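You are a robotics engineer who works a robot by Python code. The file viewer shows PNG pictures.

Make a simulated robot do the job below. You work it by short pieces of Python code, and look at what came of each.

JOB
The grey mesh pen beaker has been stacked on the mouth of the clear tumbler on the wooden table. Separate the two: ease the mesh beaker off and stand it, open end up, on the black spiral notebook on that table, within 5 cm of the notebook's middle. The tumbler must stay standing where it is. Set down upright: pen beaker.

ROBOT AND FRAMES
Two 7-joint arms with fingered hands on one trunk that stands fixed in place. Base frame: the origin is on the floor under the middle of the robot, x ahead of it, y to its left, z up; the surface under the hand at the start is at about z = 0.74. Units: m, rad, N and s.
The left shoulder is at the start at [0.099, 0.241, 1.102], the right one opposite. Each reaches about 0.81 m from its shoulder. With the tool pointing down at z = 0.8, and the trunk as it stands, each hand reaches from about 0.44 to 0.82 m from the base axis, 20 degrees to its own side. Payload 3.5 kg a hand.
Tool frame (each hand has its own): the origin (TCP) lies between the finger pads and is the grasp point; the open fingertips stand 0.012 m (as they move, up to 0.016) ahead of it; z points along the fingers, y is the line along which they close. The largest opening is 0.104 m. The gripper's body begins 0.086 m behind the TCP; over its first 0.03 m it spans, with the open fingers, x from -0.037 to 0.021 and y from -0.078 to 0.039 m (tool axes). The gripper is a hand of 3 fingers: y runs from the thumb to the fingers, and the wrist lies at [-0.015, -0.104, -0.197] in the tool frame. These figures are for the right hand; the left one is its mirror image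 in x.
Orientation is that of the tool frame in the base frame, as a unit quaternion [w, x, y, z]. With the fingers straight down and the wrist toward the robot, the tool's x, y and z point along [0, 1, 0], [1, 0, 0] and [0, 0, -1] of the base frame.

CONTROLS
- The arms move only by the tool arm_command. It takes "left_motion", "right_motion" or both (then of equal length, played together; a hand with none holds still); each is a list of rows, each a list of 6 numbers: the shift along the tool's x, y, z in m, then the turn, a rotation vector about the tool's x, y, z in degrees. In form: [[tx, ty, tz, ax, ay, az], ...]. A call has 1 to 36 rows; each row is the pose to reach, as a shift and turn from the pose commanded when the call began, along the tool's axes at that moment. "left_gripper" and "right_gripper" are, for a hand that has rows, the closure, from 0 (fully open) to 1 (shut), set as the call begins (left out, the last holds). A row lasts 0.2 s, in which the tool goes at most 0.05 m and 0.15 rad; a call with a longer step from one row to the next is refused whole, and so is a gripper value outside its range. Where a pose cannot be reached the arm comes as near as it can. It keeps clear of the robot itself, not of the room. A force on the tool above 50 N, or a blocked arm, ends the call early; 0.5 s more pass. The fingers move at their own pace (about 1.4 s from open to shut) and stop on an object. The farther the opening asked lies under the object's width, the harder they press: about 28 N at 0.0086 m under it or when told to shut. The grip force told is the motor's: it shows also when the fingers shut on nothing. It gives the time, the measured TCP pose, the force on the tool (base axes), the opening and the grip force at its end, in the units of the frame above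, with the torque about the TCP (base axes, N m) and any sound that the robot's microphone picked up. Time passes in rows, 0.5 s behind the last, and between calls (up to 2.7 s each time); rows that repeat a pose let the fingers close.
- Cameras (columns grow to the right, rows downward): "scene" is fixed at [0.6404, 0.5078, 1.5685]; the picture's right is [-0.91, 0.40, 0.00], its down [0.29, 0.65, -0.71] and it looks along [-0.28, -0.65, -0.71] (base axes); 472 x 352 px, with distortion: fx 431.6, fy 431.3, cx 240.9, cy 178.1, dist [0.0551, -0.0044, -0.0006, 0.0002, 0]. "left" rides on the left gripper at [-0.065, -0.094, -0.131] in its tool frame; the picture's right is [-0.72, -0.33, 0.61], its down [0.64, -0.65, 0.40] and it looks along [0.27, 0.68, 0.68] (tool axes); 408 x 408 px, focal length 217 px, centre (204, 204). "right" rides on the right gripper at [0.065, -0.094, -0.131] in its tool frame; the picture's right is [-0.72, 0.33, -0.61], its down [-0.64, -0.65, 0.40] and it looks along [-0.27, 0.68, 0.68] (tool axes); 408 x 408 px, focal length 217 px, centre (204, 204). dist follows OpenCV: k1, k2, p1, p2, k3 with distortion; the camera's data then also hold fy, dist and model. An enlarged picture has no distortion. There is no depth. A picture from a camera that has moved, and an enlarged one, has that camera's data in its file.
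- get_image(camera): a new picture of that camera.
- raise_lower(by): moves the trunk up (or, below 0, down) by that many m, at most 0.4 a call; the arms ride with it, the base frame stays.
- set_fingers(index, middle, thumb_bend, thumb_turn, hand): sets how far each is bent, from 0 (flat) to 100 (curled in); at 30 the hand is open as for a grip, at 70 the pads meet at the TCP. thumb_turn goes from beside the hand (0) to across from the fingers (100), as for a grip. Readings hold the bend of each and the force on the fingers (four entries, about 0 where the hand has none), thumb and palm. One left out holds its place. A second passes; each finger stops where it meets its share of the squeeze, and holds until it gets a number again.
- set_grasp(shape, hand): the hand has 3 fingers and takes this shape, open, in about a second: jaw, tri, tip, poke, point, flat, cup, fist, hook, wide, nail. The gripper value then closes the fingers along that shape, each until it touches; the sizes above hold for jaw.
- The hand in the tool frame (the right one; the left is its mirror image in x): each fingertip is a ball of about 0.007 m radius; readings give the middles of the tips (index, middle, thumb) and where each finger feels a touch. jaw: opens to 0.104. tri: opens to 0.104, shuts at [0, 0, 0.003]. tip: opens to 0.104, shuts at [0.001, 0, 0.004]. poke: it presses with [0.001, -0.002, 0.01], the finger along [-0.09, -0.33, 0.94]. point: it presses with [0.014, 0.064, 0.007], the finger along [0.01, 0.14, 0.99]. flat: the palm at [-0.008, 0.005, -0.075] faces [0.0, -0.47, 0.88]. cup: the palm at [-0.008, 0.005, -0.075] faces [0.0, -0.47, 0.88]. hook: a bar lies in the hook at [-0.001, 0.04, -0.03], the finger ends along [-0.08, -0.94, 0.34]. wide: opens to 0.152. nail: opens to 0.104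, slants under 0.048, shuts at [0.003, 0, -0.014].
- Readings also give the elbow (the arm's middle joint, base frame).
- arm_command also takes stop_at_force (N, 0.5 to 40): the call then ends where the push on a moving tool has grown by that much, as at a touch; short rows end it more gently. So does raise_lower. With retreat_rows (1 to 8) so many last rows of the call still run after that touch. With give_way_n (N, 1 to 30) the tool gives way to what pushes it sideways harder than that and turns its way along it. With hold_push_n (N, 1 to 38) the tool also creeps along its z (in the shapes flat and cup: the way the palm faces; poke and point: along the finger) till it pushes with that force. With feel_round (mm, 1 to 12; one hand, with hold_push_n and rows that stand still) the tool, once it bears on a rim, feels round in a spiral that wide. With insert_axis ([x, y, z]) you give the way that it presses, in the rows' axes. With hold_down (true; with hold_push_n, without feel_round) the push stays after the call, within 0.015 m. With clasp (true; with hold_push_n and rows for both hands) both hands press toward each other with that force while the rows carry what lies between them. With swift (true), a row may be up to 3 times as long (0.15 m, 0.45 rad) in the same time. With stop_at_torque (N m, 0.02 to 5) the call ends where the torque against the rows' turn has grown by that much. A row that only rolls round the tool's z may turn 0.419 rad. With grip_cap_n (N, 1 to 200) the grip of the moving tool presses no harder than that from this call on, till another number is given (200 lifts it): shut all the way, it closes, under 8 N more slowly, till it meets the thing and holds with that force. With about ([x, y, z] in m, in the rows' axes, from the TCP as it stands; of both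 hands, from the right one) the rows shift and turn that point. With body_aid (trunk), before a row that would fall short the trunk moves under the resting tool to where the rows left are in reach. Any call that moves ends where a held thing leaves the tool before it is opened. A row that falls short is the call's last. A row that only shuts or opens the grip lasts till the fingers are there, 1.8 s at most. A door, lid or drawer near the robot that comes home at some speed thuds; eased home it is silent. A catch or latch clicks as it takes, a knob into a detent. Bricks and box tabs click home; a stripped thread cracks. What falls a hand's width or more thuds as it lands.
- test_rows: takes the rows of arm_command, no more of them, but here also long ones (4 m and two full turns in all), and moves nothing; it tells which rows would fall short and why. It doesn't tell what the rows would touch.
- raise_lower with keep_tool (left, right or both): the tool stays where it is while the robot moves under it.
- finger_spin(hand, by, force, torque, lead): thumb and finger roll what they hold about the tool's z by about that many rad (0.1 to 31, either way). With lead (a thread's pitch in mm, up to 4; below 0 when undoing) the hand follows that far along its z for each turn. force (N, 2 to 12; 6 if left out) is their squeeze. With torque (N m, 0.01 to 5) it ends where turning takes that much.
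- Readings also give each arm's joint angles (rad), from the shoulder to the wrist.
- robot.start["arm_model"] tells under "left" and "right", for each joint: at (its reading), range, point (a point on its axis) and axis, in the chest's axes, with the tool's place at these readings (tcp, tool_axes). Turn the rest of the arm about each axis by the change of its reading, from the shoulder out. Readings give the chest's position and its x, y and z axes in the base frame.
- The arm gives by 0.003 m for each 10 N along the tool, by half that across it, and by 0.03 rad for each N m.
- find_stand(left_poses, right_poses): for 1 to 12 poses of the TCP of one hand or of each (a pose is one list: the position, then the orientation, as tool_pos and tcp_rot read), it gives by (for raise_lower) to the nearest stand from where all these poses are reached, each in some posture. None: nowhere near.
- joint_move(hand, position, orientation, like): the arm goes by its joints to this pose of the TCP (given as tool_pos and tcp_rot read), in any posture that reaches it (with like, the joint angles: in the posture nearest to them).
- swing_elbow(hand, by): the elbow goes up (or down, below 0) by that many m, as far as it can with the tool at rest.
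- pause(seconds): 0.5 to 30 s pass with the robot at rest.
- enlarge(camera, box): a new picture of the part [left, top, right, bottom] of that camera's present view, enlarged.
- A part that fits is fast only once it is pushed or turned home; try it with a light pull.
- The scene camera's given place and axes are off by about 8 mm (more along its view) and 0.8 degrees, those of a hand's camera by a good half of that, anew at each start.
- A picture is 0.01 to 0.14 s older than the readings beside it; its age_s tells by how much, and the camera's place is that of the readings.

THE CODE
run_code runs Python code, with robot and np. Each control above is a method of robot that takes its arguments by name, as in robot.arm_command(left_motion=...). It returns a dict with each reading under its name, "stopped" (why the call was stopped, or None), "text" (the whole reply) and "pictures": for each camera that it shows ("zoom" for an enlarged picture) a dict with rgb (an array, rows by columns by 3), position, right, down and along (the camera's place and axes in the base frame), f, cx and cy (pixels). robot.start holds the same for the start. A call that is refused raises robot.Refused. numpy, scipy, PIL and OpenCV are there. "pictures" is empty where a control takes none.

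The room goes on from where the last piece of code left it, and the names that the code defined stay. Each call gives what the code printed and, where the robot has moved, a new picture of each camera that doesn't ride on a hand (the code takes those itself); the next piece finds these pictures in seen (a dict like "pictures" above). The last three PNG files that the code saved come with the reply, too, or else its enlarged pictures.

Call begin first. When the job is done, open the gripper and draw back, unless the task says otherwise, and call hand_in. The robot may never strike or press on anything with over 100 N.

Request:
begin()

```text
The code runs in /workdir/runs/start0.
time: 0.0
left_tool_pos: [0.4971, 0.1365, 1.0618]
left_tcp_rot: [0.0, 0.707, 0.708, 0.0]
left_force: [-0.7, -0.4, -0.2]
left_moment: [-0.04, -0.03, 0.02]
left_gripper_width: 0.1035
left_grip_force: 0.0
left_shape: jaw
left_bend: [30.0, 30.0, 30.0, 97.0]
left_finger forces: [0.0, 0.1, 0.0, 0.0, 0.0, 0.0]
left_fingertips: [[-0.0061, 0.0583, 0.0023], [0.0108, 0.0593, 0.0041], [-0.0002, -0.0593, 0.002]]
left_joint angles: [1.744, 0.571, -0.922, 2.077, 1.136, -2.011, 1.215]
left_elbow: [0.3648, 0.3844, 1.1048]
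right_tool_pos: [0.4482, -0.3459, 1.0426]
right_tcp_rot: [0.001, 0.707, 0.707, 0.0]
right_force: [-0.9, 0.0, -0.1]
right_moment: [0.0, -0.01, 0.0]
right_gripper_width: 0.1037
right_grip_force: 0.0
right_shape: jaw
right_bend: [30.0, 30.0, 30.0, 97.0]
right_finger forces: [0.0, 0.1, 0.1, 0.0, 0.1, 0.0]
right_fingertips: [[0.0068, 0.058, 0.003], [-0.0106, 0.0586, 0.0037], [-0.0001, -0.0587, 0.0018]]
right_joint angles: [1.192, 1.25, -0.302, 2.232, 1.349, -1.784, 0.737]
right_elbow: [0.199, -0.5241, 1.0659]
trunk travel left (down, up): [-0.2, 0.554]
chest position: [0.0795, 0.0004, 1.1059]
chest axes: [[0.9752, -0.0002, -0.2213], [0.0002, 1.0, 0.0], [0.2213, 0.0, 0.9752]]
at 0 s; pictures: scene
```

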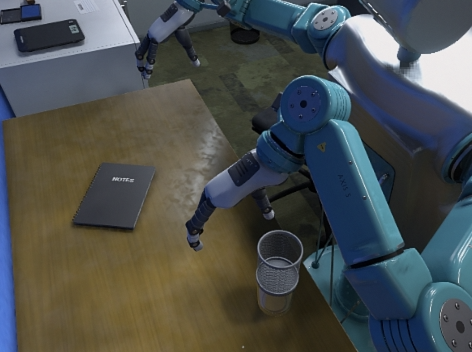

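```python
from PIL import Image
import json
print(robot.start.keys())
print(robot.start['arm_model'])
p=robot.start['pictures']['scene']
print({k:v for k,v in p.items() if k!='rgb'})
def save(p,name,scale=1):
    im=Image.fromarray(np.asarray(p['rgb']).astype(np.uint8))
    if scale!=1: im=im.resize((int(im.width*scale),int(im.height*scale)),Image.LANCZOS)
    im.save(name)
z=robot.enlarge(camera='scene',box=[230,215,330,325])
zs=z['pictures']['zoom']
print({k:v for k,v in zs.items() if k!='rgb'}, zs['rgb'].shape)
save(zs,'z.png')
l=robot.get_image(camera='left')['pictures']['left']; save(l,'l.png',2)
r=robot.get_image(camera='right')['pictures']['right']; save(r,'r.png',2)
print({k:v for k,v in l.items() if k!='rgb'})
```

```text
dict_keys(['stopped', 'text', 'time', 'left_tool_pos', 'left_tcp_rot', 'left_force', 'left_moment', 'left_gripper_width', 'left_grip_force', 'left_shape', 'left_bend', 'left_finger forces', 'left_fingertips', 'left_joint angles', 'left_elbow', 'right_tool_pos', 'right_tcp_rot', 'right_force', 'right_moment', 'right_gripper_width', 'right_grip_force', 'right_shape', 'right_bend', 'right_finger forces', 'right_fingertips', 'right_joint angles', 'right_elbow', 'trunk travel left (down, up)', 'chest position', 'chest axes', 'pictures', 'arm_model'])
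{'left': {'at': [1.74289, 0.57142, -0.92171, 2.07694, 1.13569, -2.0101, 1.21492], 'range': [[-1.15192, 2.96706], [-0.40143, 2.56563], [-2.56563, 2.56563], [0.03491, 2.51327], [-2.86234, 2.86234], [-2.00713, 2.00713], [-3.00197, 3.00197]], 'point': [[0.02, 0.1735, 0.0], [0.02, 0.2405, 0.0], [0.095, 0.2894, 0.013], [0.2792, 0.3844, 0.0627], [0.2937, 0.3131, 0.1216], [0.2707, 0.1525, 0.2192], [0.3128, 0.1525, 0.1836]], 'axis': [[0.0, -1.0, 0.0], [-0.1713, 0.0, 0.9852], [-0.8287, -0.5408, -0.1441], [0.4585, -0.5084, -0.7289], [0.1211, 0.8483, -0.5155], [-0.6051, -0.3486, -0.7158], [-0.7637, 0.0, 0.6456]], 'slides': [False, False, False, False, False, False, False], 'tcp': [0.4163, 0.1374, 0.0499], 'tool_axes': [[-0.0001, 1.0, -0.0002], [0.9752, 0.0002, 0.2214], [0.2214, -0.0002, -0.9752]]}, 'right': {'at': [1.19154, 1.25035, -0.30159, 2.23175, 1.35001, -1.7839, 0.73583], 'range': [[-1.15192, 2.96706], [-0.40143, 2.56563], [-2.56563, 2.56563], [0.03491, 2.51327], [-2.86234, 2.86234], [-2.00713, 2.00713], [-3.00197, 3.00197]], 'point': [[0.02, -0.1735, 0.0], [0.02, -0.2405, 0.0], [0.0465, -0.3264, -0.0106], [0.1259, -0.5241, -0.0127], [0.1707, -0.4855, 0.0599], [0.2287, -0.3612, 0.1904], [0.2707, -0.3612, 0.1549]], 'axis': [[0.0, -1.0, 0.0], [-0.3703, 0.0, -0.9289], [0.2926, -0.9491, -0.1166], [-0.7318, -0.3008, 0.6116], [0.3063, 0.6565, 0.6894], [0.4338, -0.7408, 0.5128], [0.7634, -0.0001, -0.6459]], 'slides': [False, False, False, False, False, False, False], 'tcp': [0.3741, -0.3461, 0.0211], 'tool_axes': [[-0.0003, 1.0, -0.0006], [0.9753, 0.0005, 0.2209], [0.2209, -0.0005, -0.9753]]}}
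{'position': array([0.6404, 0.5078, 1.5685]), 'right': array([-0.9149,  0.4038,  0.    ]), 'down': array([ 0.2861,  0.6482, -0.7057]), 'along': array([-0.2849, -0.6456, -0.7086]), 'f': 431.6, 'cx': 240.9, 'cy': 178.1, 'fy': 431.3, 'dist': array([ 0.0551, -0.0044, -0.0006,  0.0002,  0.    ]), 'model': 'radial', 'age_s': 0.109}
{'position': array([0.6404, 0.5078, 1.5685]), 'right': array([-0.9149,  0.4038,  0.    ]), 'down': array([ 0.2861,  0.6482, -0.7057]), 'along': array([-0.2849, -0.6456, -0.7086]), 'f': 1385.4, 'cx': 110.7, 'cy': -118.4, 'age_s': 0.109} (351, 472, 3)
{'position': array([0.402 , 0.0728, 1.1929]), 'right': array([-0.3271, -0.7196, -0.6125]), 'down': array([-0.6537,  0.6404, -0.4033]), 'along': array([ 0.6825,  0.2684, -0.6799]), 'f': 217.1, 'cx': 204.0, 'cy': 204.0, 'age_s': 0.033}
at 0 s; pictures: z.png, l.png, r.png
```

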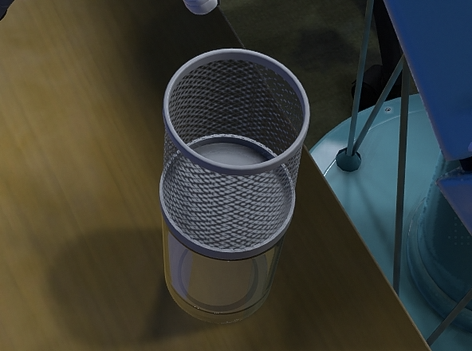

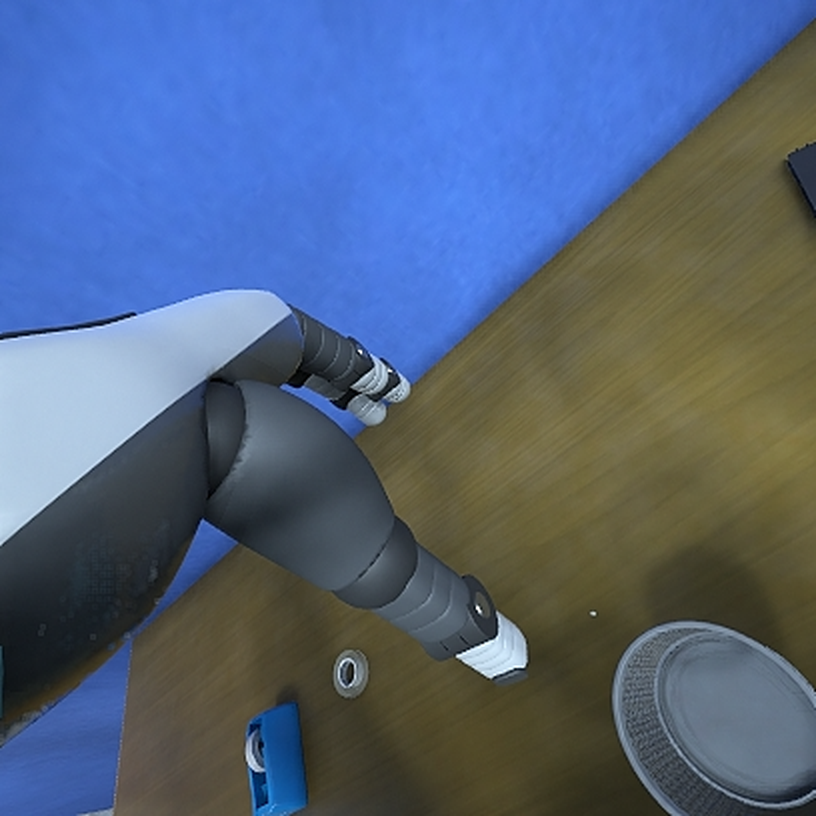

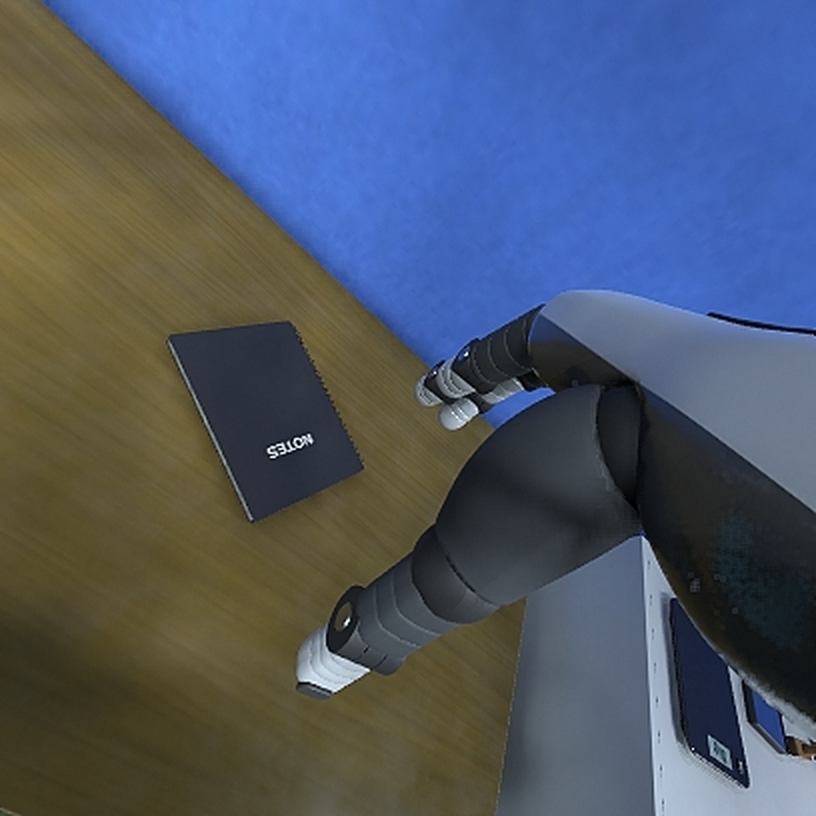

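```python
z=robot.enlarge(camera='scene',box=[245,225,315,320])
zs=z['pictures']['zoom']; save(zs,'z.png',2)
print({k:v for k,v in zs.items() if k!='rgb'}, zs['rgb'].shape)
z2=robot.enlarge(camera='left',box=[288,288,408,408])
zl=z2['pictures']['zoom']; save(zl,'zl.png',2)
print({k:v for k,v in zl.items() if k!='rgb'}, zl['rgb'].shape)
save(robot.get_image(camera='scene')['pictures']['scene'],'s.png',2)
```

```text
{'position': array([0.6404, 0.5078, 1.5685]), 'right': array([-0.9149,  0.4038,  0.    ]), 'down': array([ 0.2861,  0.6482, -0.7057]), 'along': array([-0.2849, -0.6456, -0.7086]), 'f': 1604.4, 'cx': 91.0, 'cy': -174.3, 'age_s': 0.109} (351, 472, 3)
{'position': array([0.402 , 0.0728, 1.1929]), 'right': array([-0.3271, -0.7196, -0.6125]), 'down': array([-0.6537,  0.6404, -0.4033]), 'along': array([ 0.6825,  0.2684, -0.6799]), 'f': 738.1, 'cx': -285.6, 'cy': -285.6, 'age_s': 0.033} (408, 408, 3)
at 0 s; pictures: z.png, zl.png, s.png
```

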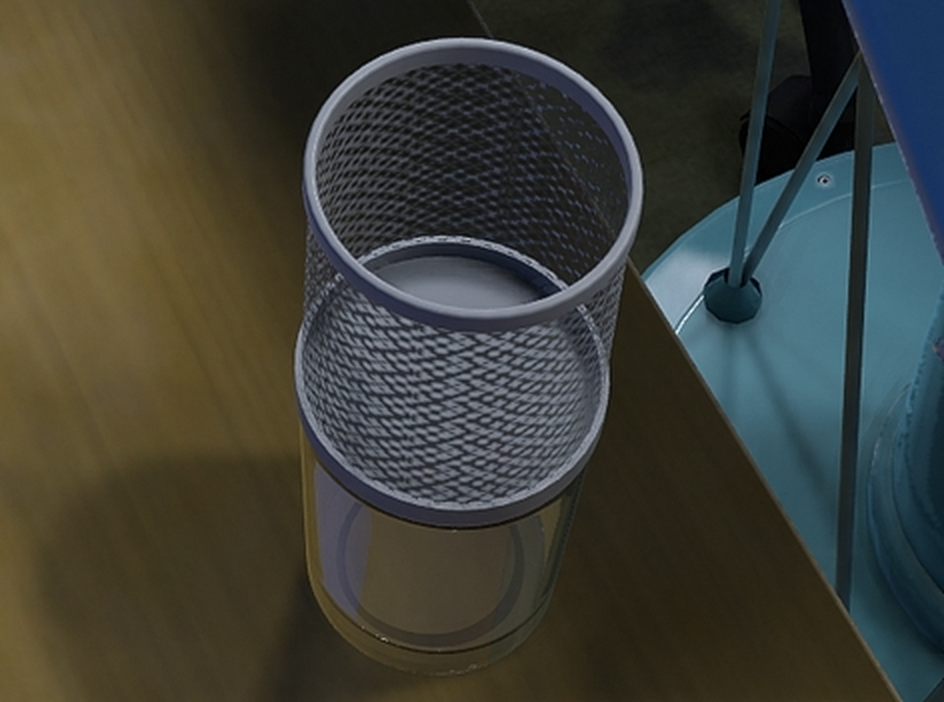

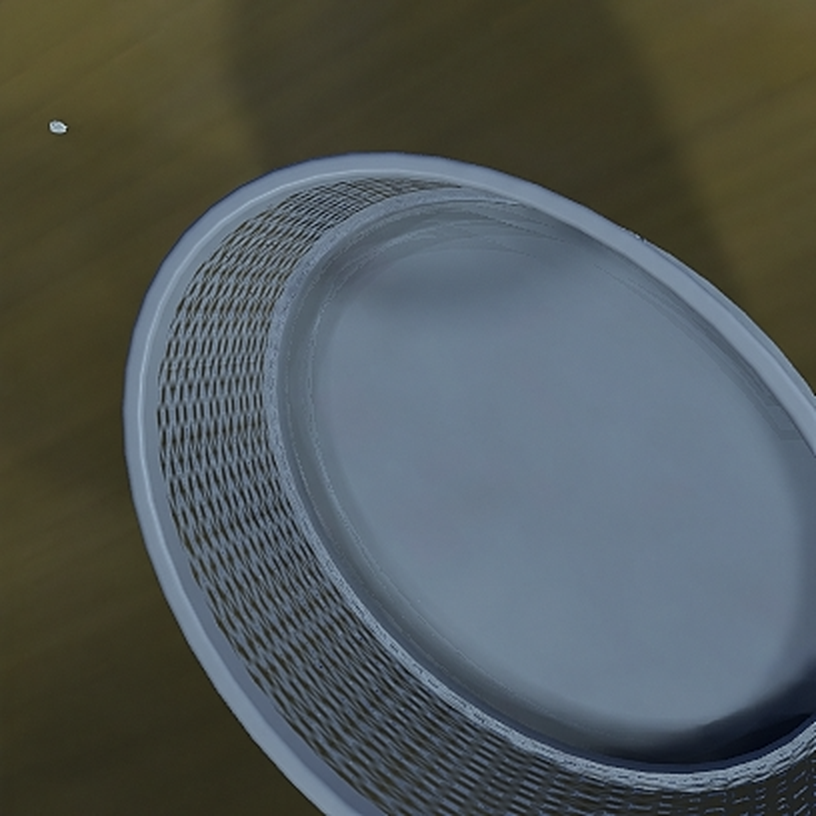

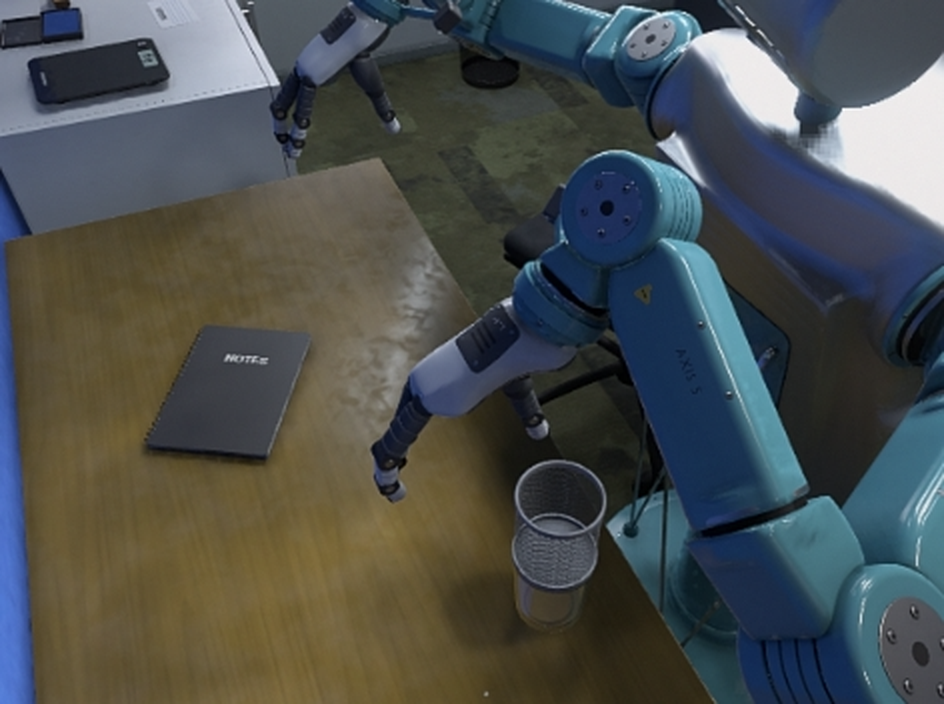

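```python
import cv2
from scipy.optimize import least_squares
from scipy.spatial.transform import Rotation as Rot
def ray(p,u,v):
    fy=p.get('fy',p['f'])
    x=(u-p['cx'])/p['f']; y=(v-p['cy'])/fy
    if 'dist' in p and p['dist'] is not None:
        K=np.array([[p['f'],0,p['cx']],[0,fy,p['cy']],[0,0,1]])
        x,y=cv2.undistortPoints(np.array([[[u,v]]],float),K,np.array(p['dist'],float))[0,0]
    d=np.array(p['along'])+x*np.array(p['right'])+y*np.array(p['down'])
    return np.array(p['position']),d/np.linalg.norm(d)
def onz(p,u,v,z):
    o,d=ray(p,u,v); return o+d*(z-o[2])/d[2]
def proj(p,P):
    P=np.atleast_2d(P)-p['position']
    x=P@p['right']; y=P@p['down']; z=P@p['along']
    x=x/z;y=y/z
    if 'dist' in p:
        k1,k2,p1,p2,k3=p['dist']; r2=x*x+y*y; s=1+k1*r2+k2*r2*r2
        x,y=x*s+2*p1*x*y+p2*(r2+2*x*x),y*s+p1*(r2+2*y*y)+2*p2*x*y
    return np.stack([p['cx']+p['f']*x,p['cy']+p.get('fy',p['f'])*y],1)
def tri(obs):
    A=np.zeros((3,3));b=np.zeros(3)
    for p,u,v in obs:
        o,d=ray(p,u,v);M=np.eye(3)-np.outer(d,d);A+=M;b+=M@o
    P=np.linalg.solve(A,b)
    return P,[np.linalg.norm(np.cross(P-ray(*ob)[0],ray(*ob)[1])) for ob in obs]
s0=robot.start['pictures']['scene']
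# rim points (2x coords)
ptsS=np.array([(304,175),(643,185),(470,38),(350,80),(590,78),(322,240),(400,300),(480,315),(560,300),(625,240)])/2
ptsL=np.array([(124,420),(150,295),(230,195),(380,152),(520,180),(650,245),(780,360),(160,570),(230,700),(320,810)])/2
def res(x):
    out=[]
    for p,pts in ((zs,ptsS),(zl,ptsL)):
        for u,v in pts:
            P=onz(p,u,v,x[2]); out.append(np.hypot(P[0]-x[0],P[1]-x[1])-x[3])
    return out
f=least_squares(res,[0.45,0.15,0.95,0.04]); print(f.x,np.round(f.fun,4))
# notebook
NS=[(205,325),(311,333),(267,457),(146,447)]
NR=[(362,468),(252,520),(167,336),(290,321)]
for a,b in zip(NS,NR):
    print(tri([(s0,a[0]/2,a[1]/2),(r,b[0]/2,b[1]/2)]), onz(s0,a[0]/2,a[1]/2,0.75),onz(r,b[0]/2,b[1]/2,0.75))
for z in (0.8,0.83,0.85,0.87):
    pts=np.array([(295,375),(610,380),(450,237),(450,510),(330,455),(580,455)])/2
    P=np.array([onz(zs,u,v,z) for u,v in pts])
    g=least_squares(lambda x:np.hypot(P[:,0]-x[0],P[:,1]-x[1])-x[2],[0.4,0.15,0.04]); print(z,g.x)
for z in (0.72,0.74,0.76):
    pts=np.array([(310,590),(340,640),(430,676),(520,645),(553,590)])/2
    P=np.array([onz(zs,u,v,z) for u,v in pts])
    g=least_squares(lambda x:np.hypot(P[:,0]-x[0],P[:,1]-x[1])-x[2],[0.4,0.15,0.04]); print(z,g.x)
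print('table corners', onz(s0,381/2,158/2,0.74), onz(s0,5/2,240/2,0.74), onz(s0,712/2,700/2,0.74), onz(s0,35/2,700/2,0.74))
```

```text
[0.39337563 0.11610962 0.93079746 0.04146705] [-0.003   0.0018 -0.0009 -0.0036  0.0019 -0.0014 -0.001  -0.0006  0.0005
  0.0008  0.0013  0.0019  0.0027  0.0026  0.0016  0.0008 -0.0004 -0.0007
 -0.0019 -0.0024]
(array([ 0.63675761, -0.42217305,  0.77244796]), [np.float64(0.0005207910220194743), np.float64(0.0005207910220195277)]) [ 0.63633441 -0.4477399   0.75      ] [ 0.65301109 -0.4304913   0.75      ]
(array([ 0.5127759 , -0.35004381,  0.77354527]), [np.float64(0.0019285385582946278), np.float64(0.0019285385582948052)]) [ 0.50757469 -0.3736428   0.75      ] [ 0.523937   -0.35528035  0.75      ]
(array([ 0.61705164, -0.17694756,  0.76291847]), [np.float64(0.0024511454149479064), np.float64(0.002451145414947901)]) [ 0.61474891 -0.1859124   0.75      ] [ 0.6278679  -0.17470913  0.75      ]
(array([ 0.74299893, -0.24947923,  0.76391865]), [np.float64(0.00260979524468057), np.float64(0.0026097952446802754)]) [ 0.74289348 -0.25978211  0.75      ] [ 0.75928906 -0.24974838  0.75      ]
0.8 [0.37637679 0.09361163 0.04345341]
0.83 [0.38668348 0.10978034 0.04175712]
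0.85 [0.39355461 0.12055948 0.04062625]
0.87 [0.40042575 0.13133861 0.03949539]
0.72 [207.76162748 470.09738734 513.68862763]
0.74 [0.39014554 0.11459979 0.03562699]
0.76 [0.39618669 0.12409165 0.03476695]
table corners [ 0.27099832 -0.76564849  0.74      ] [ 0.87517381 -0.77253549  0.74      ] [0.293388   0.26952866 0.74      ] [0.88507378 0.00511388 0.74      ]
at 0 s; pictures: none, as the robot has not moved
```

```python
def q2R(q): return Rot.from_quat([q[1],q[2],q[3],q[0]])
def R2q(R):
    x,y,z,w=R.as_quat(); return [float(w),float(x),float(y),float(z)]
R0=Rot.from_matrix(np.array([[0,1,0],[1,0,0],[0,0,-1]],float).T)
def down(yaw,pitch=0):
    # yaw about base z; pitch>0 lifts the fingers toward tool +y
    return Rot.from_euler('z',yaw,degrees=True)*R0*Rot.from_euler('x',-pitch,degrees=True)
last=robot.start
def state():
    global last
    last=robot.pause(seconds=0.5); return last
def pose(h,s=None):
    s=s or last
    return np.array(s[h+'_tool_pos']),q2R(s[h+'_tcp_rot'])
def mkrows(h,P,R,step=0.03,astep=0.1,n=None,ease=True):
    p0,r0=pose(h)
    if R is None: R=r0
    d=r0.inv().apply(np.array(P)-p0); rv=(r0.inv()*R).as_rotvec()
    if n is None: n=int(max(1,np.ceil(max(np.linalg.norm(d)/step,np.linalg.norm(rv)/astep))))
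    ts=np.arange(1,n+1)/n
    if ease and n>=4:
        n2=min(36,int(np.ceil(n*1.3))); t=np.arange(1,n2+1)/n2
        ts=0.5*t+0.5*(3*t**2-2*t**3)
    return [list(map(float,np.r_[d*t,np.degrees(rv*t)])) for t in ts]
def brief(s,hs=('left','right')):
    print('t',s.get('time'),'stopped',s['stopped'])
    for h in hs:
        print(h,s[h+'_tool_pos'],s[h+'_tcp_rot'],'F',s[h+'_force'],'M',s[h+'_moment'],'w',s[h+'_gripper_width'],'g',s[h+'_grip_force'],'q',s[h+'_joint angles'],'el',s[h+'_elbow'])
def move(h,P,R=None,step=0.03,astep=0.1,**kw):
    global last
    rows=mkrows(h,P,R,step,astep)
    last=robot.arm_command(**{h+'_motion':rows},**kw); brief(last,(h,)); return last
def test(h,P,R=None):
    print(robot.test_rows(**{h+'_motion':mkrows(h,P,R,0.04,0.12)})['text'])
print(down(0,30).as_matrix())
test('left',[0.46,0.36,1.04],down(-50))
test('left',[0.44,0.33,1.0],down(-70,20))
test('left',[0.44,0.30,0.95],down(-70,35))
for yaw in (30,50,70,90):
    print(yaw,robot.find_stand(right_poses=[[0.393,0.116,0.91]+R2q(down(yaw)),[0.393,0.116,1.0]+R2q(down(yaw)),[0.63,-0.30,0.82]+R2q(down(yaw))])['text'])
```

```text
[[ 0.         0.8660254  0.5      ]
 [ 1.         0.         0.       ]
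 [ 0.         0.5       -0.8660254]]
every row is in reach
left fingertips at the last pose, as now bent (base frame): [[0.492, 0.313, 1.038], [0.506, 0.323, 1.037], [0.422, 0.406, 1.039]]
every row is in reach
left fingertips at the last pose, as now bent (base frame): [[0.453, 0.277, 1.018], [0.47, 0.281, 1.017], [0.421, 0.382, 0.979]]
every row is in reach
left fingertips at the last pose, as now bent (base frame): [[0.451, 0.253, 0.982], [0.467, 0.257, 0.981], [0.424, 0.345, 0.915]]
30 by: 0.0
50 by: 0.0
70 by: -0.1
90 by: -0.1
at 0 s; pictures: scene
```

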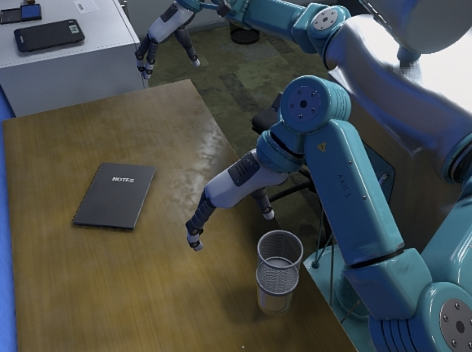

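```python
move('left',[0.47,0.34,1.05],down(-60))
l1=robot.get_image(camera='left')['pictures']['left']; save(l1,'l.png',2)
print(proj(l1,[[0.393,0.116,0.93],[0.393,0.116,0.74]]))
```

```text
t 3.5 stopped None
left [0.4715, 0.3417, 1.051] [0.002, 0.966, 0.258, 0.0] F [-0.3, -0.6, 0.1] M [0.02, 0.0, 0.01] w 0.1035 g 0.0 q [1.518, 1.246, -0.709, 1.756, 1.925, -1.604, -0.463] el [0.2156, 0.5186, 1.0913]
[[312.9733314  109.19322674]
 [338.98637655 174.94893572]]
at 4 s; pictures: scene, l.png
```

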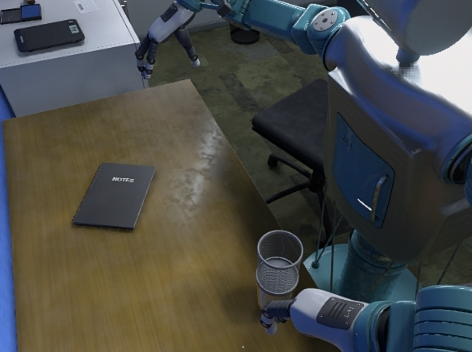

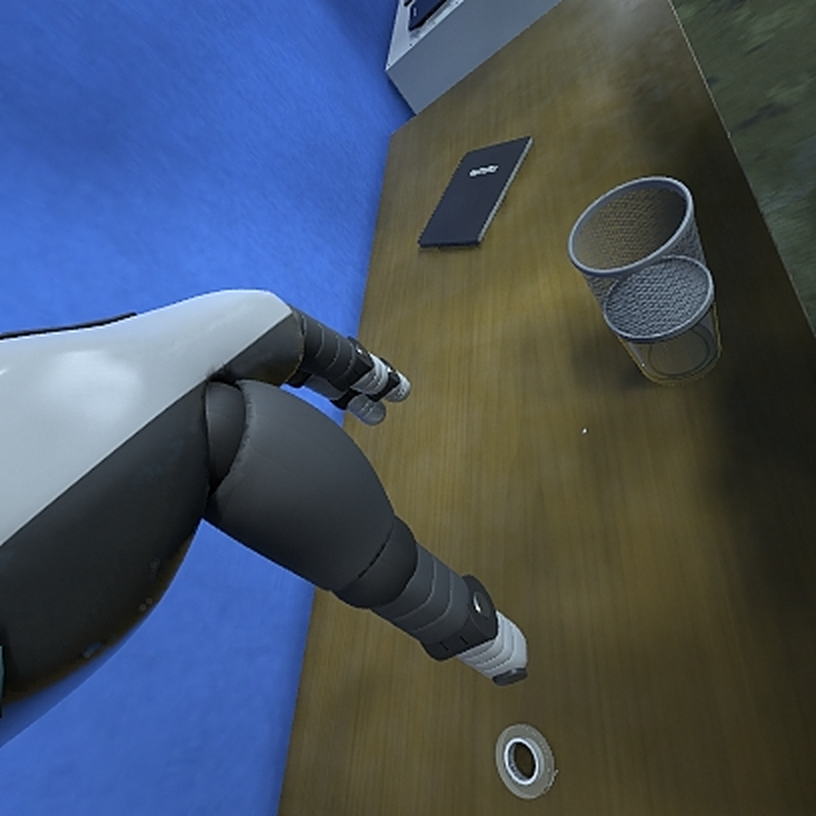

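```python
zl1=robot.enlarge(camera='left',box=[265,78,385,198])['pictures']['zoom']; save(zl1,'zl1.png',2)
test('left',[0.47,0.29,0.93],down(-70,35))
move('left',[0.47,0.29,0.93],down(-70,35))
l2=robot.get_image(camera='left')['pictures']['left']; save(l2,'l.png',2)
uv=proj(l2,[[0.393,0.116,0.93],[0.393,0.116,0.74]]);print(uv)
c=uv.mean(0); 
zl2=robot.enlarge(camera='left',box=[int(c[0]-85),int(c[1]-85),int(min(408,c[0]+85)),int(c[1]+85)])['pictures']['zoom']; save(zl2,'zl2.png',2)
```

```text
every row is in reach
left fingertips at the last pose, as now bent (base frame): [[0.479, 0.241, 0.96], [0.496, 0.246, 0.96], [0.452, 0.334, 0.894]]
t 5.9 stopped None
left [0.4691, 0.2879, 0.9289] [0.295, 0.939, 0.168, 0.052] F [0.4, -0.4, 0.0] M [0.02, 0.03, -0.03] w 0.1035 g 0.0 q [0.838, 1.484, -0.775, 1.826, 2.733, -0.89, -1.491] el [0.1465, 0.5398, 1.0722]
[[291.84044088 128.37253379]
 [378.36452397 234.28647133]]
at 6 s; pictures: scene, zl1.png, l.png, zl2.png
```

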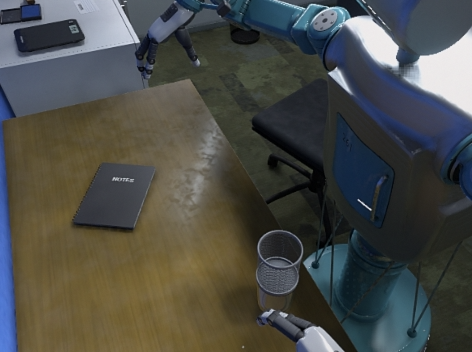

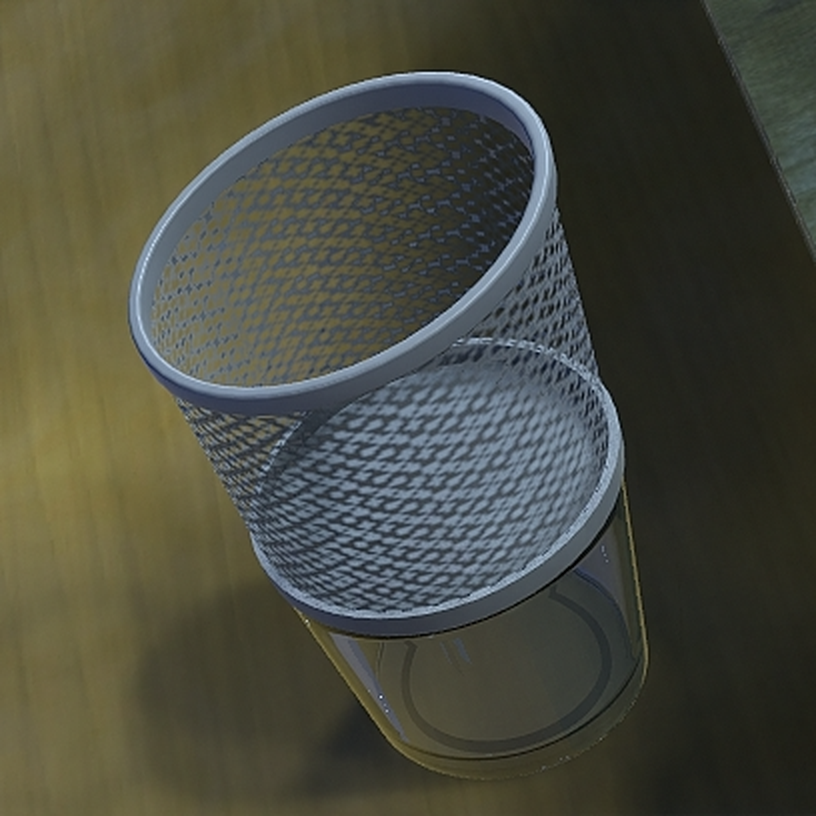

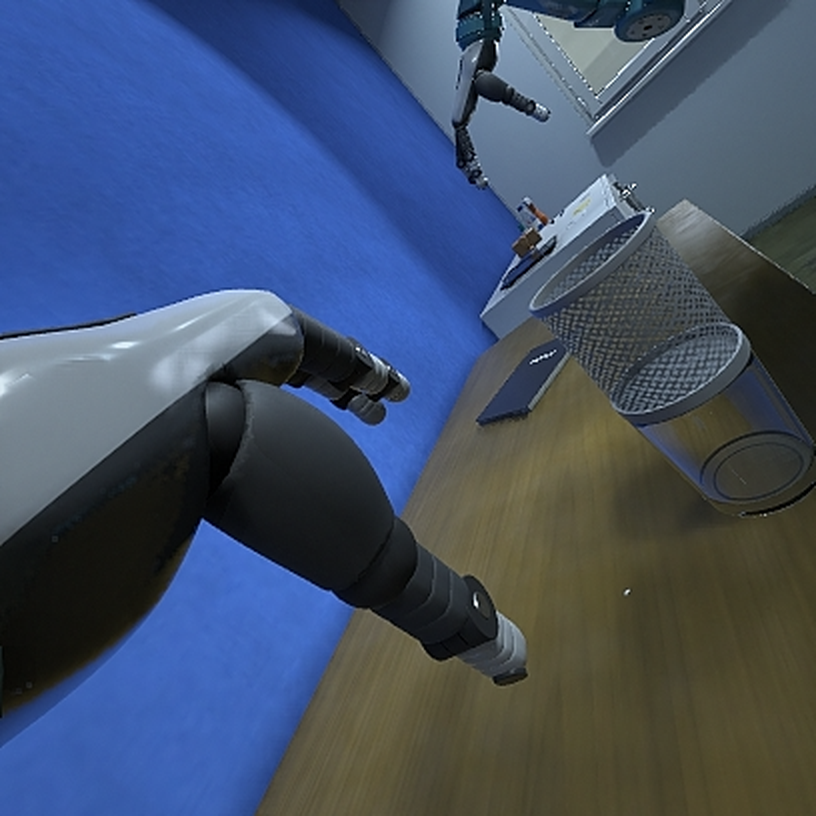

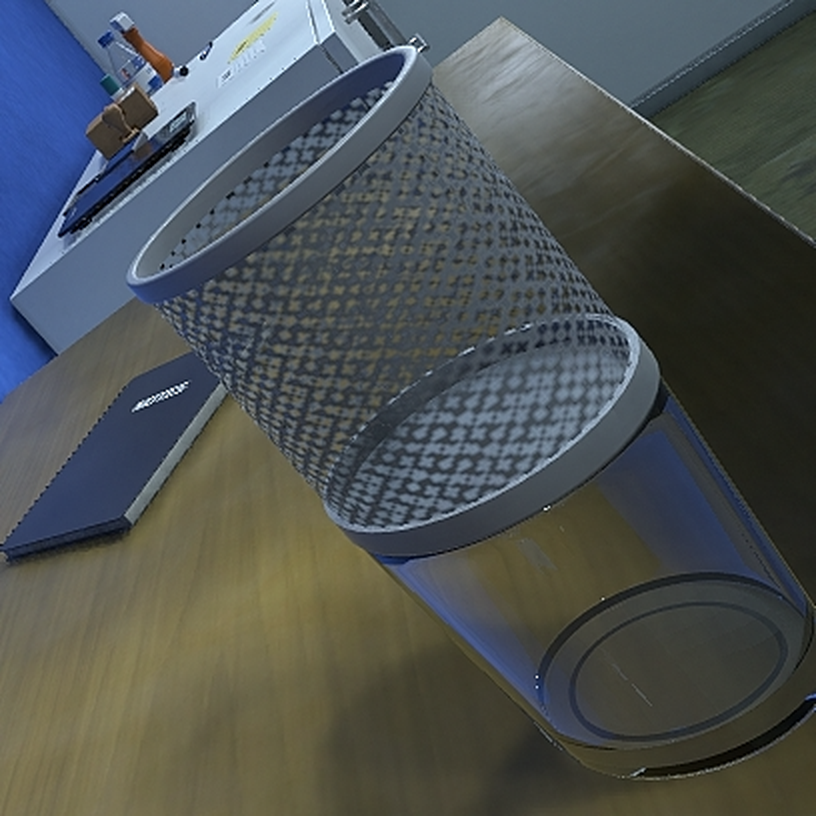

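```python
th=np.linspace(0,2*np.pi,720)
def circ(x,y,z,r): return np.stack([x+r*np.cos(th),y+r*np.sin(th),np.full_like(th,z)],1)
def cres(x,views):
    C=circ(*x[:4]); out=[]
    for p,pts in views:
        uv=proj(p,C); dist=np.linalg.norm(np.array(p['position'])-x[:3])
        for q in pts:
            i=np.argmin(np.linalg.norm(uv-q,axis=1)); i=min(i,len(uv)-2)
            t=uv[i+1]-uv[i]; t/=np.linalg.norm(t); dq=q-uv[i]
            out.append((t[0]*dq[1]-t[1]*dq[0])*dist/p['f'])
    return np.array(out)
vA=(zl1,np.array([(140,310),(160,245),(230,165),(330,103),(430,77),(500,88),(540,140),(540,210),(490,285),(400,352),(300,388),(220,394),(165,370)])/2)
vB=(zl2,np.array([(133,278),(165,222),(250,143),(340,78),(405,48),(415,65),(380,112),(300,185),(200,258),(150,282)])/2)
vC=(zl,np.array([(142,420),(165,300),(240,205),(380,168),(520,194),(650,260),(780,378),(175,565),(245,695),(335,805)])/2)
vS=(zs,np.array([(310,175),(637,185),(470,43),(353,84),(587,82),(328,236),(400,296),(480,312),(560,296),(620,238)])/2)
for name,V in (('ABC',[vA,vB,vC]),('AB',[vA,vB]),('all',[vA,vB,vC,vS]),('BC',[vB,vC])):
    f=least_squares(lambda x:cres(x,V),[0.393,0.116,0.93,0.04],diff_step=1e-3); print(name,f.x.round(4),np.abs(f.fun).max().round(4))
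bA=(zl1,np.array([(256,530),(290,590),(370,614),(470,598),(560,545),(608,470),(610,410),(560,357),(480,341)])/2)
bB=(zl2,np.array([(328,505),(370,530),(450,515),(540,465),(610,398),(636,345),(600,318),(520,328)])/2)
f=least_squares(lambda x:cres(x,[bA,bB]),[0.393,0.116,0.84,0.04],diff_step=1e-3); print('base ring top',f.x.round(4),np.abs(f.fun).max().round(4))
tA=(zl1,np.array([(400,752),(450,775),(520,777),(590,748),(640,695)])/2)
tB=(zl2,np.array([(570,760),(630,779),(700,775),(770,745),(812,712)])/2)
f=least_squares(lambda x:cres(x,[tA,tB]),[0.393,0.116,0.74,0.035],diff_step=1e-3); print('tumbler foot',f.x.round(4),np.abs(f.fun).max().round(4))
NL1=[(468,152),(531,137),(479,243),(418,243)]
for a,b,c in zip(NS,NR,NL1):
    print(tri([(s0,a[0]/2,a[1]/2),(r,b[0]/2,b[1]/2),(l1,c[0]/2,c[1]/2)]))
```

```text
ABC [0.395  0.1165 0.9255 0.0403] 0.0027
AB [0.394  0.1197 0.927  0.0397] 0.0013
all [0.3941 0.1164 0.9261 0.0402] 0.0046
BC [0.3955 0.116  0.9262 0.0402] 0.0014
base ring top [0.3946 0.1188 0.8388 0.0403] 0.0011
tumbler foot [0.3946 0.1174 0.736  0.0362] 0.0007
(array([ 0.63993088, -0.42573744,  0.76151144]), [np.float64(0.006588998341306589), np.float64(0.004113876033126821), np.float64(0.00742971088277784)])
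(array([ 0.51576021, -0.35263681,  0.76137743]), [np.float64(0.00817341593041387), np.float64(0.0034223092394400456), np.float64(0.007687198292546291)])
(array([ 0.61897195, -0.175797  ,  0.75467843]), [np.float64(0.006152645458545943), np.float64(0.005014248313849815), np.float64(0.007065686519641609)])
(array([ 0.74481628, -0.24947884,  0.75821213]), [np.float64(0.003635568468466784), np.float64(0.004959034334273148), np.float64(0.005149420019392584)])
at 6 s; pictures: none, as the robot has not moved
```

```python
def testpath(h,wps):
    p0,r0=pose(h); rows=[]
    for P,R in wps:
        rows.append(list(map(float,np.r_[r0.inv().apply(np.array(P)-p0),np.degrees((r0.inv()*R).as_rotvec())])))
    print(robot.test_rows(**{h+'_motion':rows})['text'])
for yaw in (20,35,50,65):
    print(yaw)
    testpath('right',[([0.43,-0.05,1.02],down(yaw)),([0.395,0.117,1.0],down(yaw)),([0.395,0.117,0.90],down(yaw)),([0.395,0.117,0.96],down(yaw)),([0.63,-0.30,0.92],down(10)),([0.63,-0.30,0.82],down(10))])
```

```text
20
every row is in reach
right fingertips at the last pose, as now bent (base frame): [[0.687, -0.284, 0.818], [0.69, -0.301, 0.817], [0.572, -0.31, 0.819]]
35
every row is in reach
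right fingertips at the last pose, as now bent (base frame): [[0.687, -0.284, 0.818], [0.69, -0.301, 0.817], [0.572, -0.31, 0.819]]
50
every row is in reach
right fingertips at the last pose, as now bent (base frame): [[0.687, -0.284, 0.818], [0.69, -0.301, 0.817], [0.572, -0.31, 0.819]]
65
every row is in reach
right fingertips at the last pose, as now bent (base frame): [[0.687, -0.284, 0.818], [0.69, -0.301, 0.817], [0.572, -0.31, 0.819]]
at 6 s; pictures: scene
```

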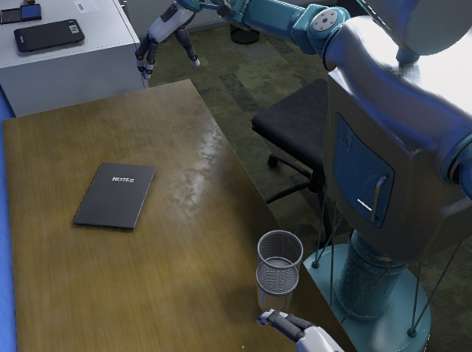

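```python
move('left',[0.475,0.315,0.935],down(-72,35))
move('right',[0.47,-0.15,1.02],down(20))
r1=robot.get_image(camera='right')['pictures']['right']; save(r1,'r.png',2)
for g in (0.1,0.18,0.25,0.35,0.0):
    last=robot.arm_command(right_motion=[[0]*6]*3,right_gripper=g)
    print(g,last['right_gripper_width'],last['right_bend'],last['right_fingertips'],last['right_grip_force'])
```

```text
t 6.6 stopped None
left [0.4741, 0.315, 0.9356] [0.296, 0.943, 0.147, 0.047] F [0.4, 0.5, 0.7] M [-0.01, -0.02, 0.0] w 0.1035 g 0.0 q [0.867, 1.447, -0.749, 1.691, 2.717, -1.054, -1.494] el [0.1505, 0.5383, 1.0677]
t 9.0 stopped None
right [0.4733, -0.1508, 1.0206] [0.0, 0.575, 0.818, 0.002] F [-1.4, 0.3, -0.5] M [0.01, 0.02, 0.01] w 0.1037 g 0.1 q [1.573, 0.759, -0.852, 2.236, 1.215, -1.766, 0.916] el [0.3315, -0.434, 1.0696]
0.1 0.0961 [35.0, 34.0, 33.0, 98.0] [[0.0057, 0.0506, 0.0047], [-0.0105, 0.0537, 0.004], [-0.0004, -0.0547, 0.0033]] 0.1
0.18 0.0846 [38.0, 38.0, 38.0, 98.0] [[0.0065, 0.0492, 0.0042], [-0.0107, 0.0491, 0.0042], [-0.0004, -0.0502, 0.0027]] 0.1
0.25 0.0779 [40.0, 40.0, 41.0, 99.0] [[0.0058, 0.0455, 0.0045], [-0.0115, 0.046, 0.0044], [-0.0008, -0.0464, 0.0023]] 0.0
0.35 0.068 [44.0, 44.0, 45.0, 99.0] [[0.0059, 0.0415, 0.0038], [-0.0117, 0.0409, 0.0041], [0.0002, -0.0423, 0.0026]] 0.0
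0.0 0.1003 [33.0, 30.0, 14.0, 98.0] [[0.0061, 0.0536, 0.0043], [-0.0097, 0.0583, 0.0041], [0.0008, -0.0604, 0.001]] 0.1
at 16 s; pictures: scene, r.png
```

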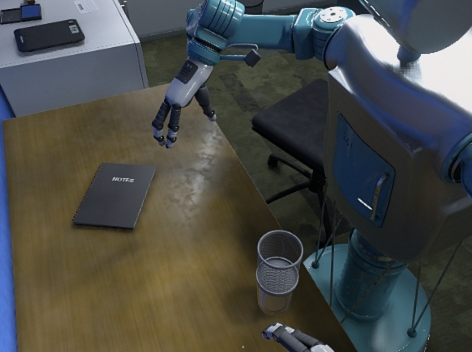

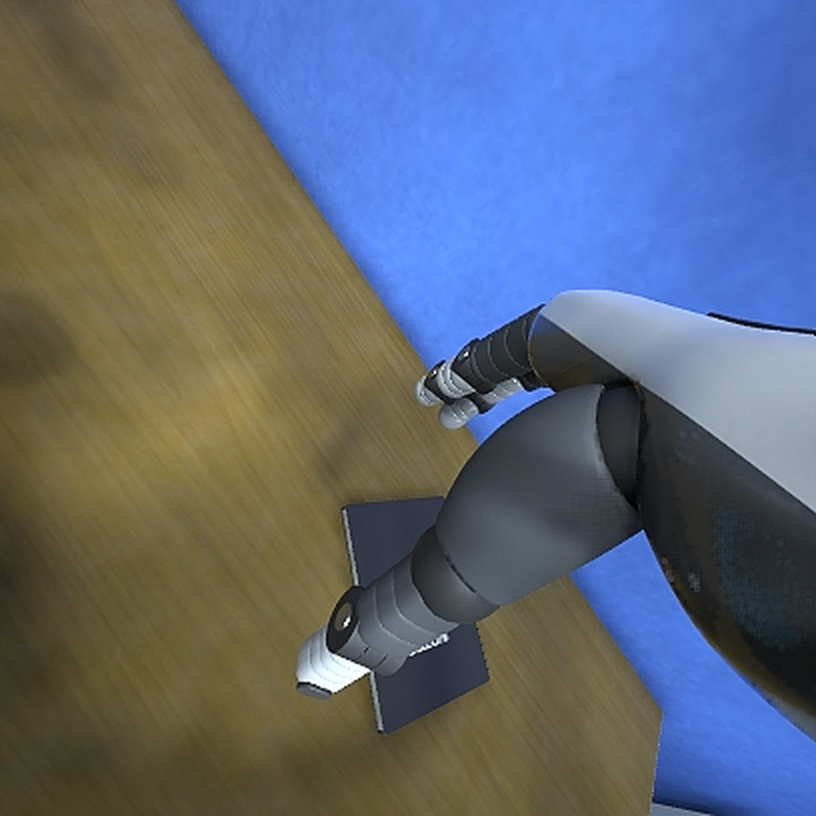

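```python
for a,b in (((362,468),(489,679)),((252,520),(383,733)),((167,336),(343,507))):
    print(tri([(r,a[0]/2,a[1]/2),(r1,b[0]/2,b[1]/2)]))
move('right',[0.395,0.117,1.0],down(35),right_gripper=0.0)
state(); brief(last,('right',)); print(last['right_fingertips'],last['right_bend'],last['chest position'])
r2=robot.get_image(camera='right')['pictures']['right']; save(r2,'r.png',2)
l3=robot.get_image(camera='left')['pictures']['left']; save(l3,'l.png',2)
```

```text
(array([ 0.64326209, -0.42566353,  0.76356905]), [np.float64(0.00020265293985500645), np.float64(0.00020265293985472307)])
(array([ 0.51922916, -0.35335841,  0.76072769]), [np.float64(0.000414549321212825), np.float64(0.00041454932121293543)])
(array([ 0.6203678 , -0.17721653,  0.75930258]), [np.float64(0.0012926322346379618), np.float64(0.0012926322346380485)])
t 18.6 stopped None
right [0.3899, 0.1167, 1.0011] [-0.002, 0.461, 0.887, -0.004] F [-0.5, -0.1, -0.5] M [-0.01, -0.01, 0.0] w 0.1003 g 0.1 q [1.848, -0.007, -1.276, 1.957, 1.11, -1.662, 1.271] el [0.4012, -0.2128, 1.1263]
t 19.1 stopped None
right [0.3899, 0.1163, 1.0012] [-0.002, 0.461, 0.887, -0.003] F [-0.1, 0.3, -0.9] M [0.0, 0.02, 0.0] w 0.1003 g 0.0 q [1.847, -0.005, -1.276, 1.96, 1.108, -1.66, 1.272] el [0.3959, -0.2119, 1.1244]
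[[0.0061, 0.0536, 0.0043], [-0.0097, 0.0583, 0.0041], [0.0008, -0.0604, 0.001]] [32.0, 30.0, 14.0, 98.0] [0.081, -0.0013, 1.1057]
at 19 s; pictures: scene, r.png, l.png
```

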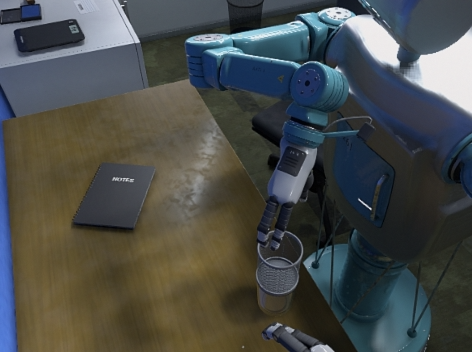

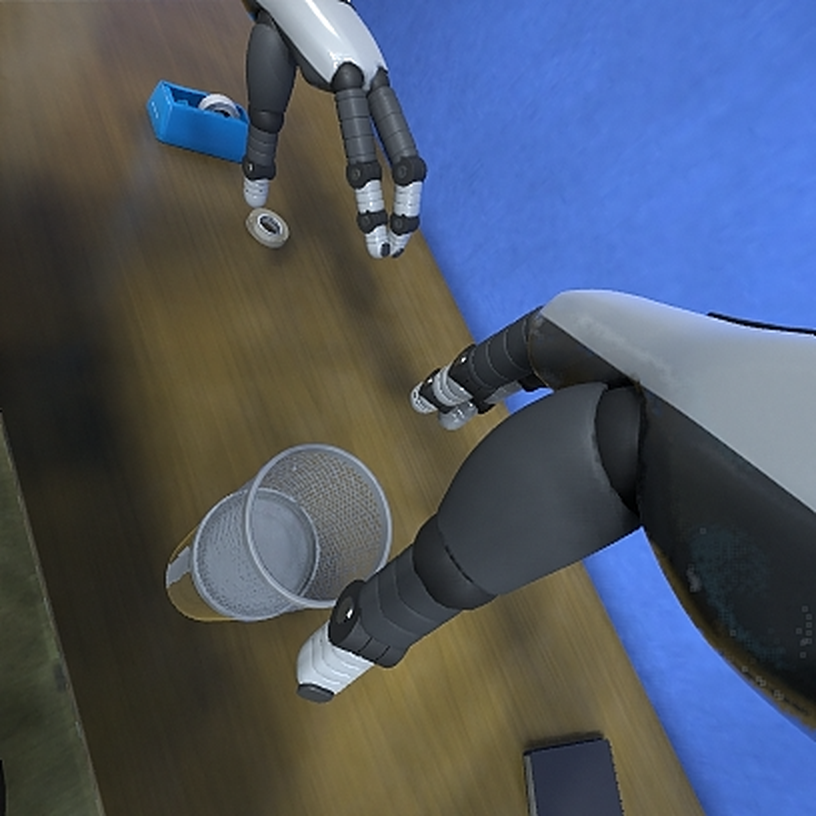

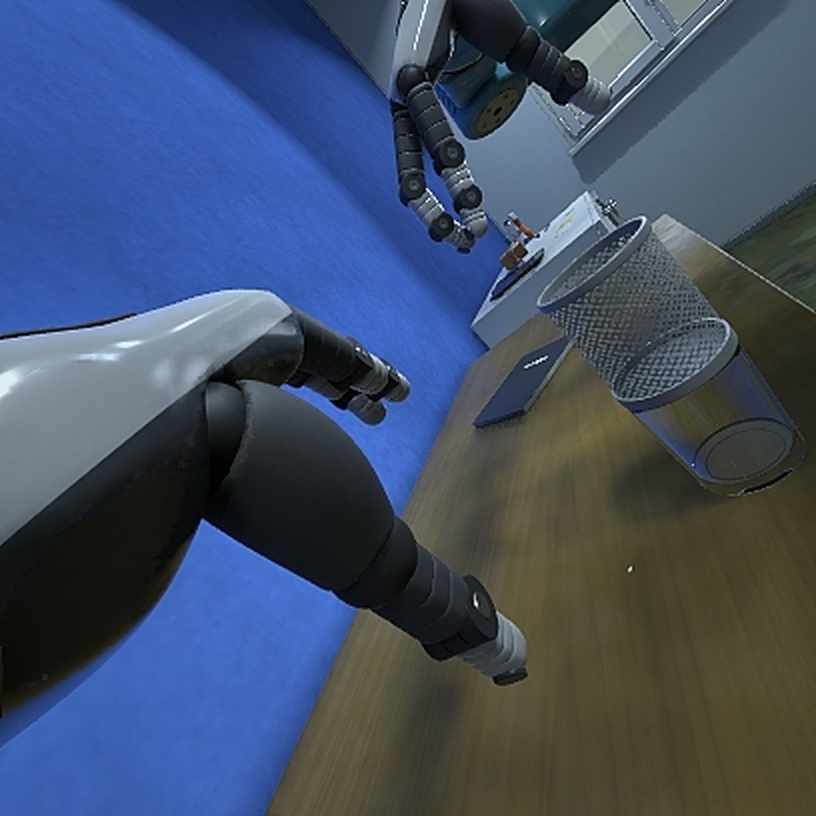

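```python
last=robot.set_grasp(shape='jaw',hand='right'); print(last['right_fingertips'],last['right_bend'],last['right_gripper_width'])
move('right',[0.395,0.117,0.975],down(35),step=0.01)
state(); brief(last,('right',)); print(last['right_fingertips'],last['right_bend'])
r3=robot.get_image(camera='right')['pictures']['right']
uv=proj(r3,[[0.395,0.117,0.926]])[0]
zr3=robot.enlarge(camera='right',box=[int(uv[0]-65),int(uv[1]-65),int(uv[0]+65),int(uv[1]+65)])['pictures']['zoom']
def overlay(p,name,circs=(),pts=(),scale=2):
    im=cv2.resize(np.asarray(p['rgb']).astype(np.uint8),None,fx=scale,fy=scale,interpolation=cv2.INTER_CUBIC)
    for c in circs:
        for u,v in proj(p,circ(*c))[::12]: cv2.circle(im,(int(u*scale),int(v*scale)),1,(255,0,0),-1)
    if len(pts):
        for u,v in proj(p,np.array(pts)): cv2.circle(im,(int(u*scale),int(v*scale)),3,(0,255,0),-1)
    Image.fromarray(im).save(name)
def tips(h):
    p,R=pose(h); return p+R.apply(np.array(last[h+'_fingertips']))
overlay(zr3,'zr.png',[(0.395,0.117,0.926,0.0402),(0.395,0.117,0.839,0.0402)],tips('right'))
zl3=robot.enlarge(camera='left',box=[190,20,370,200])['pictures']['zoom']
overlay(zl3,'zl.png',[(0.395,0.117,0.926,0.0402),(0.395,0.117,0.839,0.0402)],tips('right'))
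```

```text
[[0.0052, 0.0552, 0.0036], [-0.0097, 0.0583, 0.0041], [0.0008, -0.0604, 0.001]] [32.0, 30.0, 14.0, 98.0] 0.1003
t 20.9 stopped None
right [0.3962, 0.1179, 0.974] [0.001, 0.461, 0.887, 0.0] F [-0.5, -0.4, -0.1] M [-0.01, 0.01, 0.0] w 0.1003 g 0.1 q [1.812, 0.009, -1.347, 1.974, 1.042, -1.607, 1.286] el [0.4034, -0.2138, 1.116]
t 21.4 stopped None
right [0.396, 0.1179, 0.974] [0.001, 0.461, 0.887, 0.001] F [-0.2, -0.5, 0.1] M [0.04, 0.03, -0.02] w 0.1003 g 0.1 q [1.812, 0.01, -1.347, 1.974, 1.042, -1.607, 1.286] el [0.4015, -0.2113, 1.1122]
[[0.0052, 0.0552, 0.0036], [-0.0097, 0.0583, 0.0041], [0.0008, -0.0604, 0.001]] [32.0, 30.0, 14.0, 98.0]
at 21 s; pictures: scene, zr.png, zl.png
```

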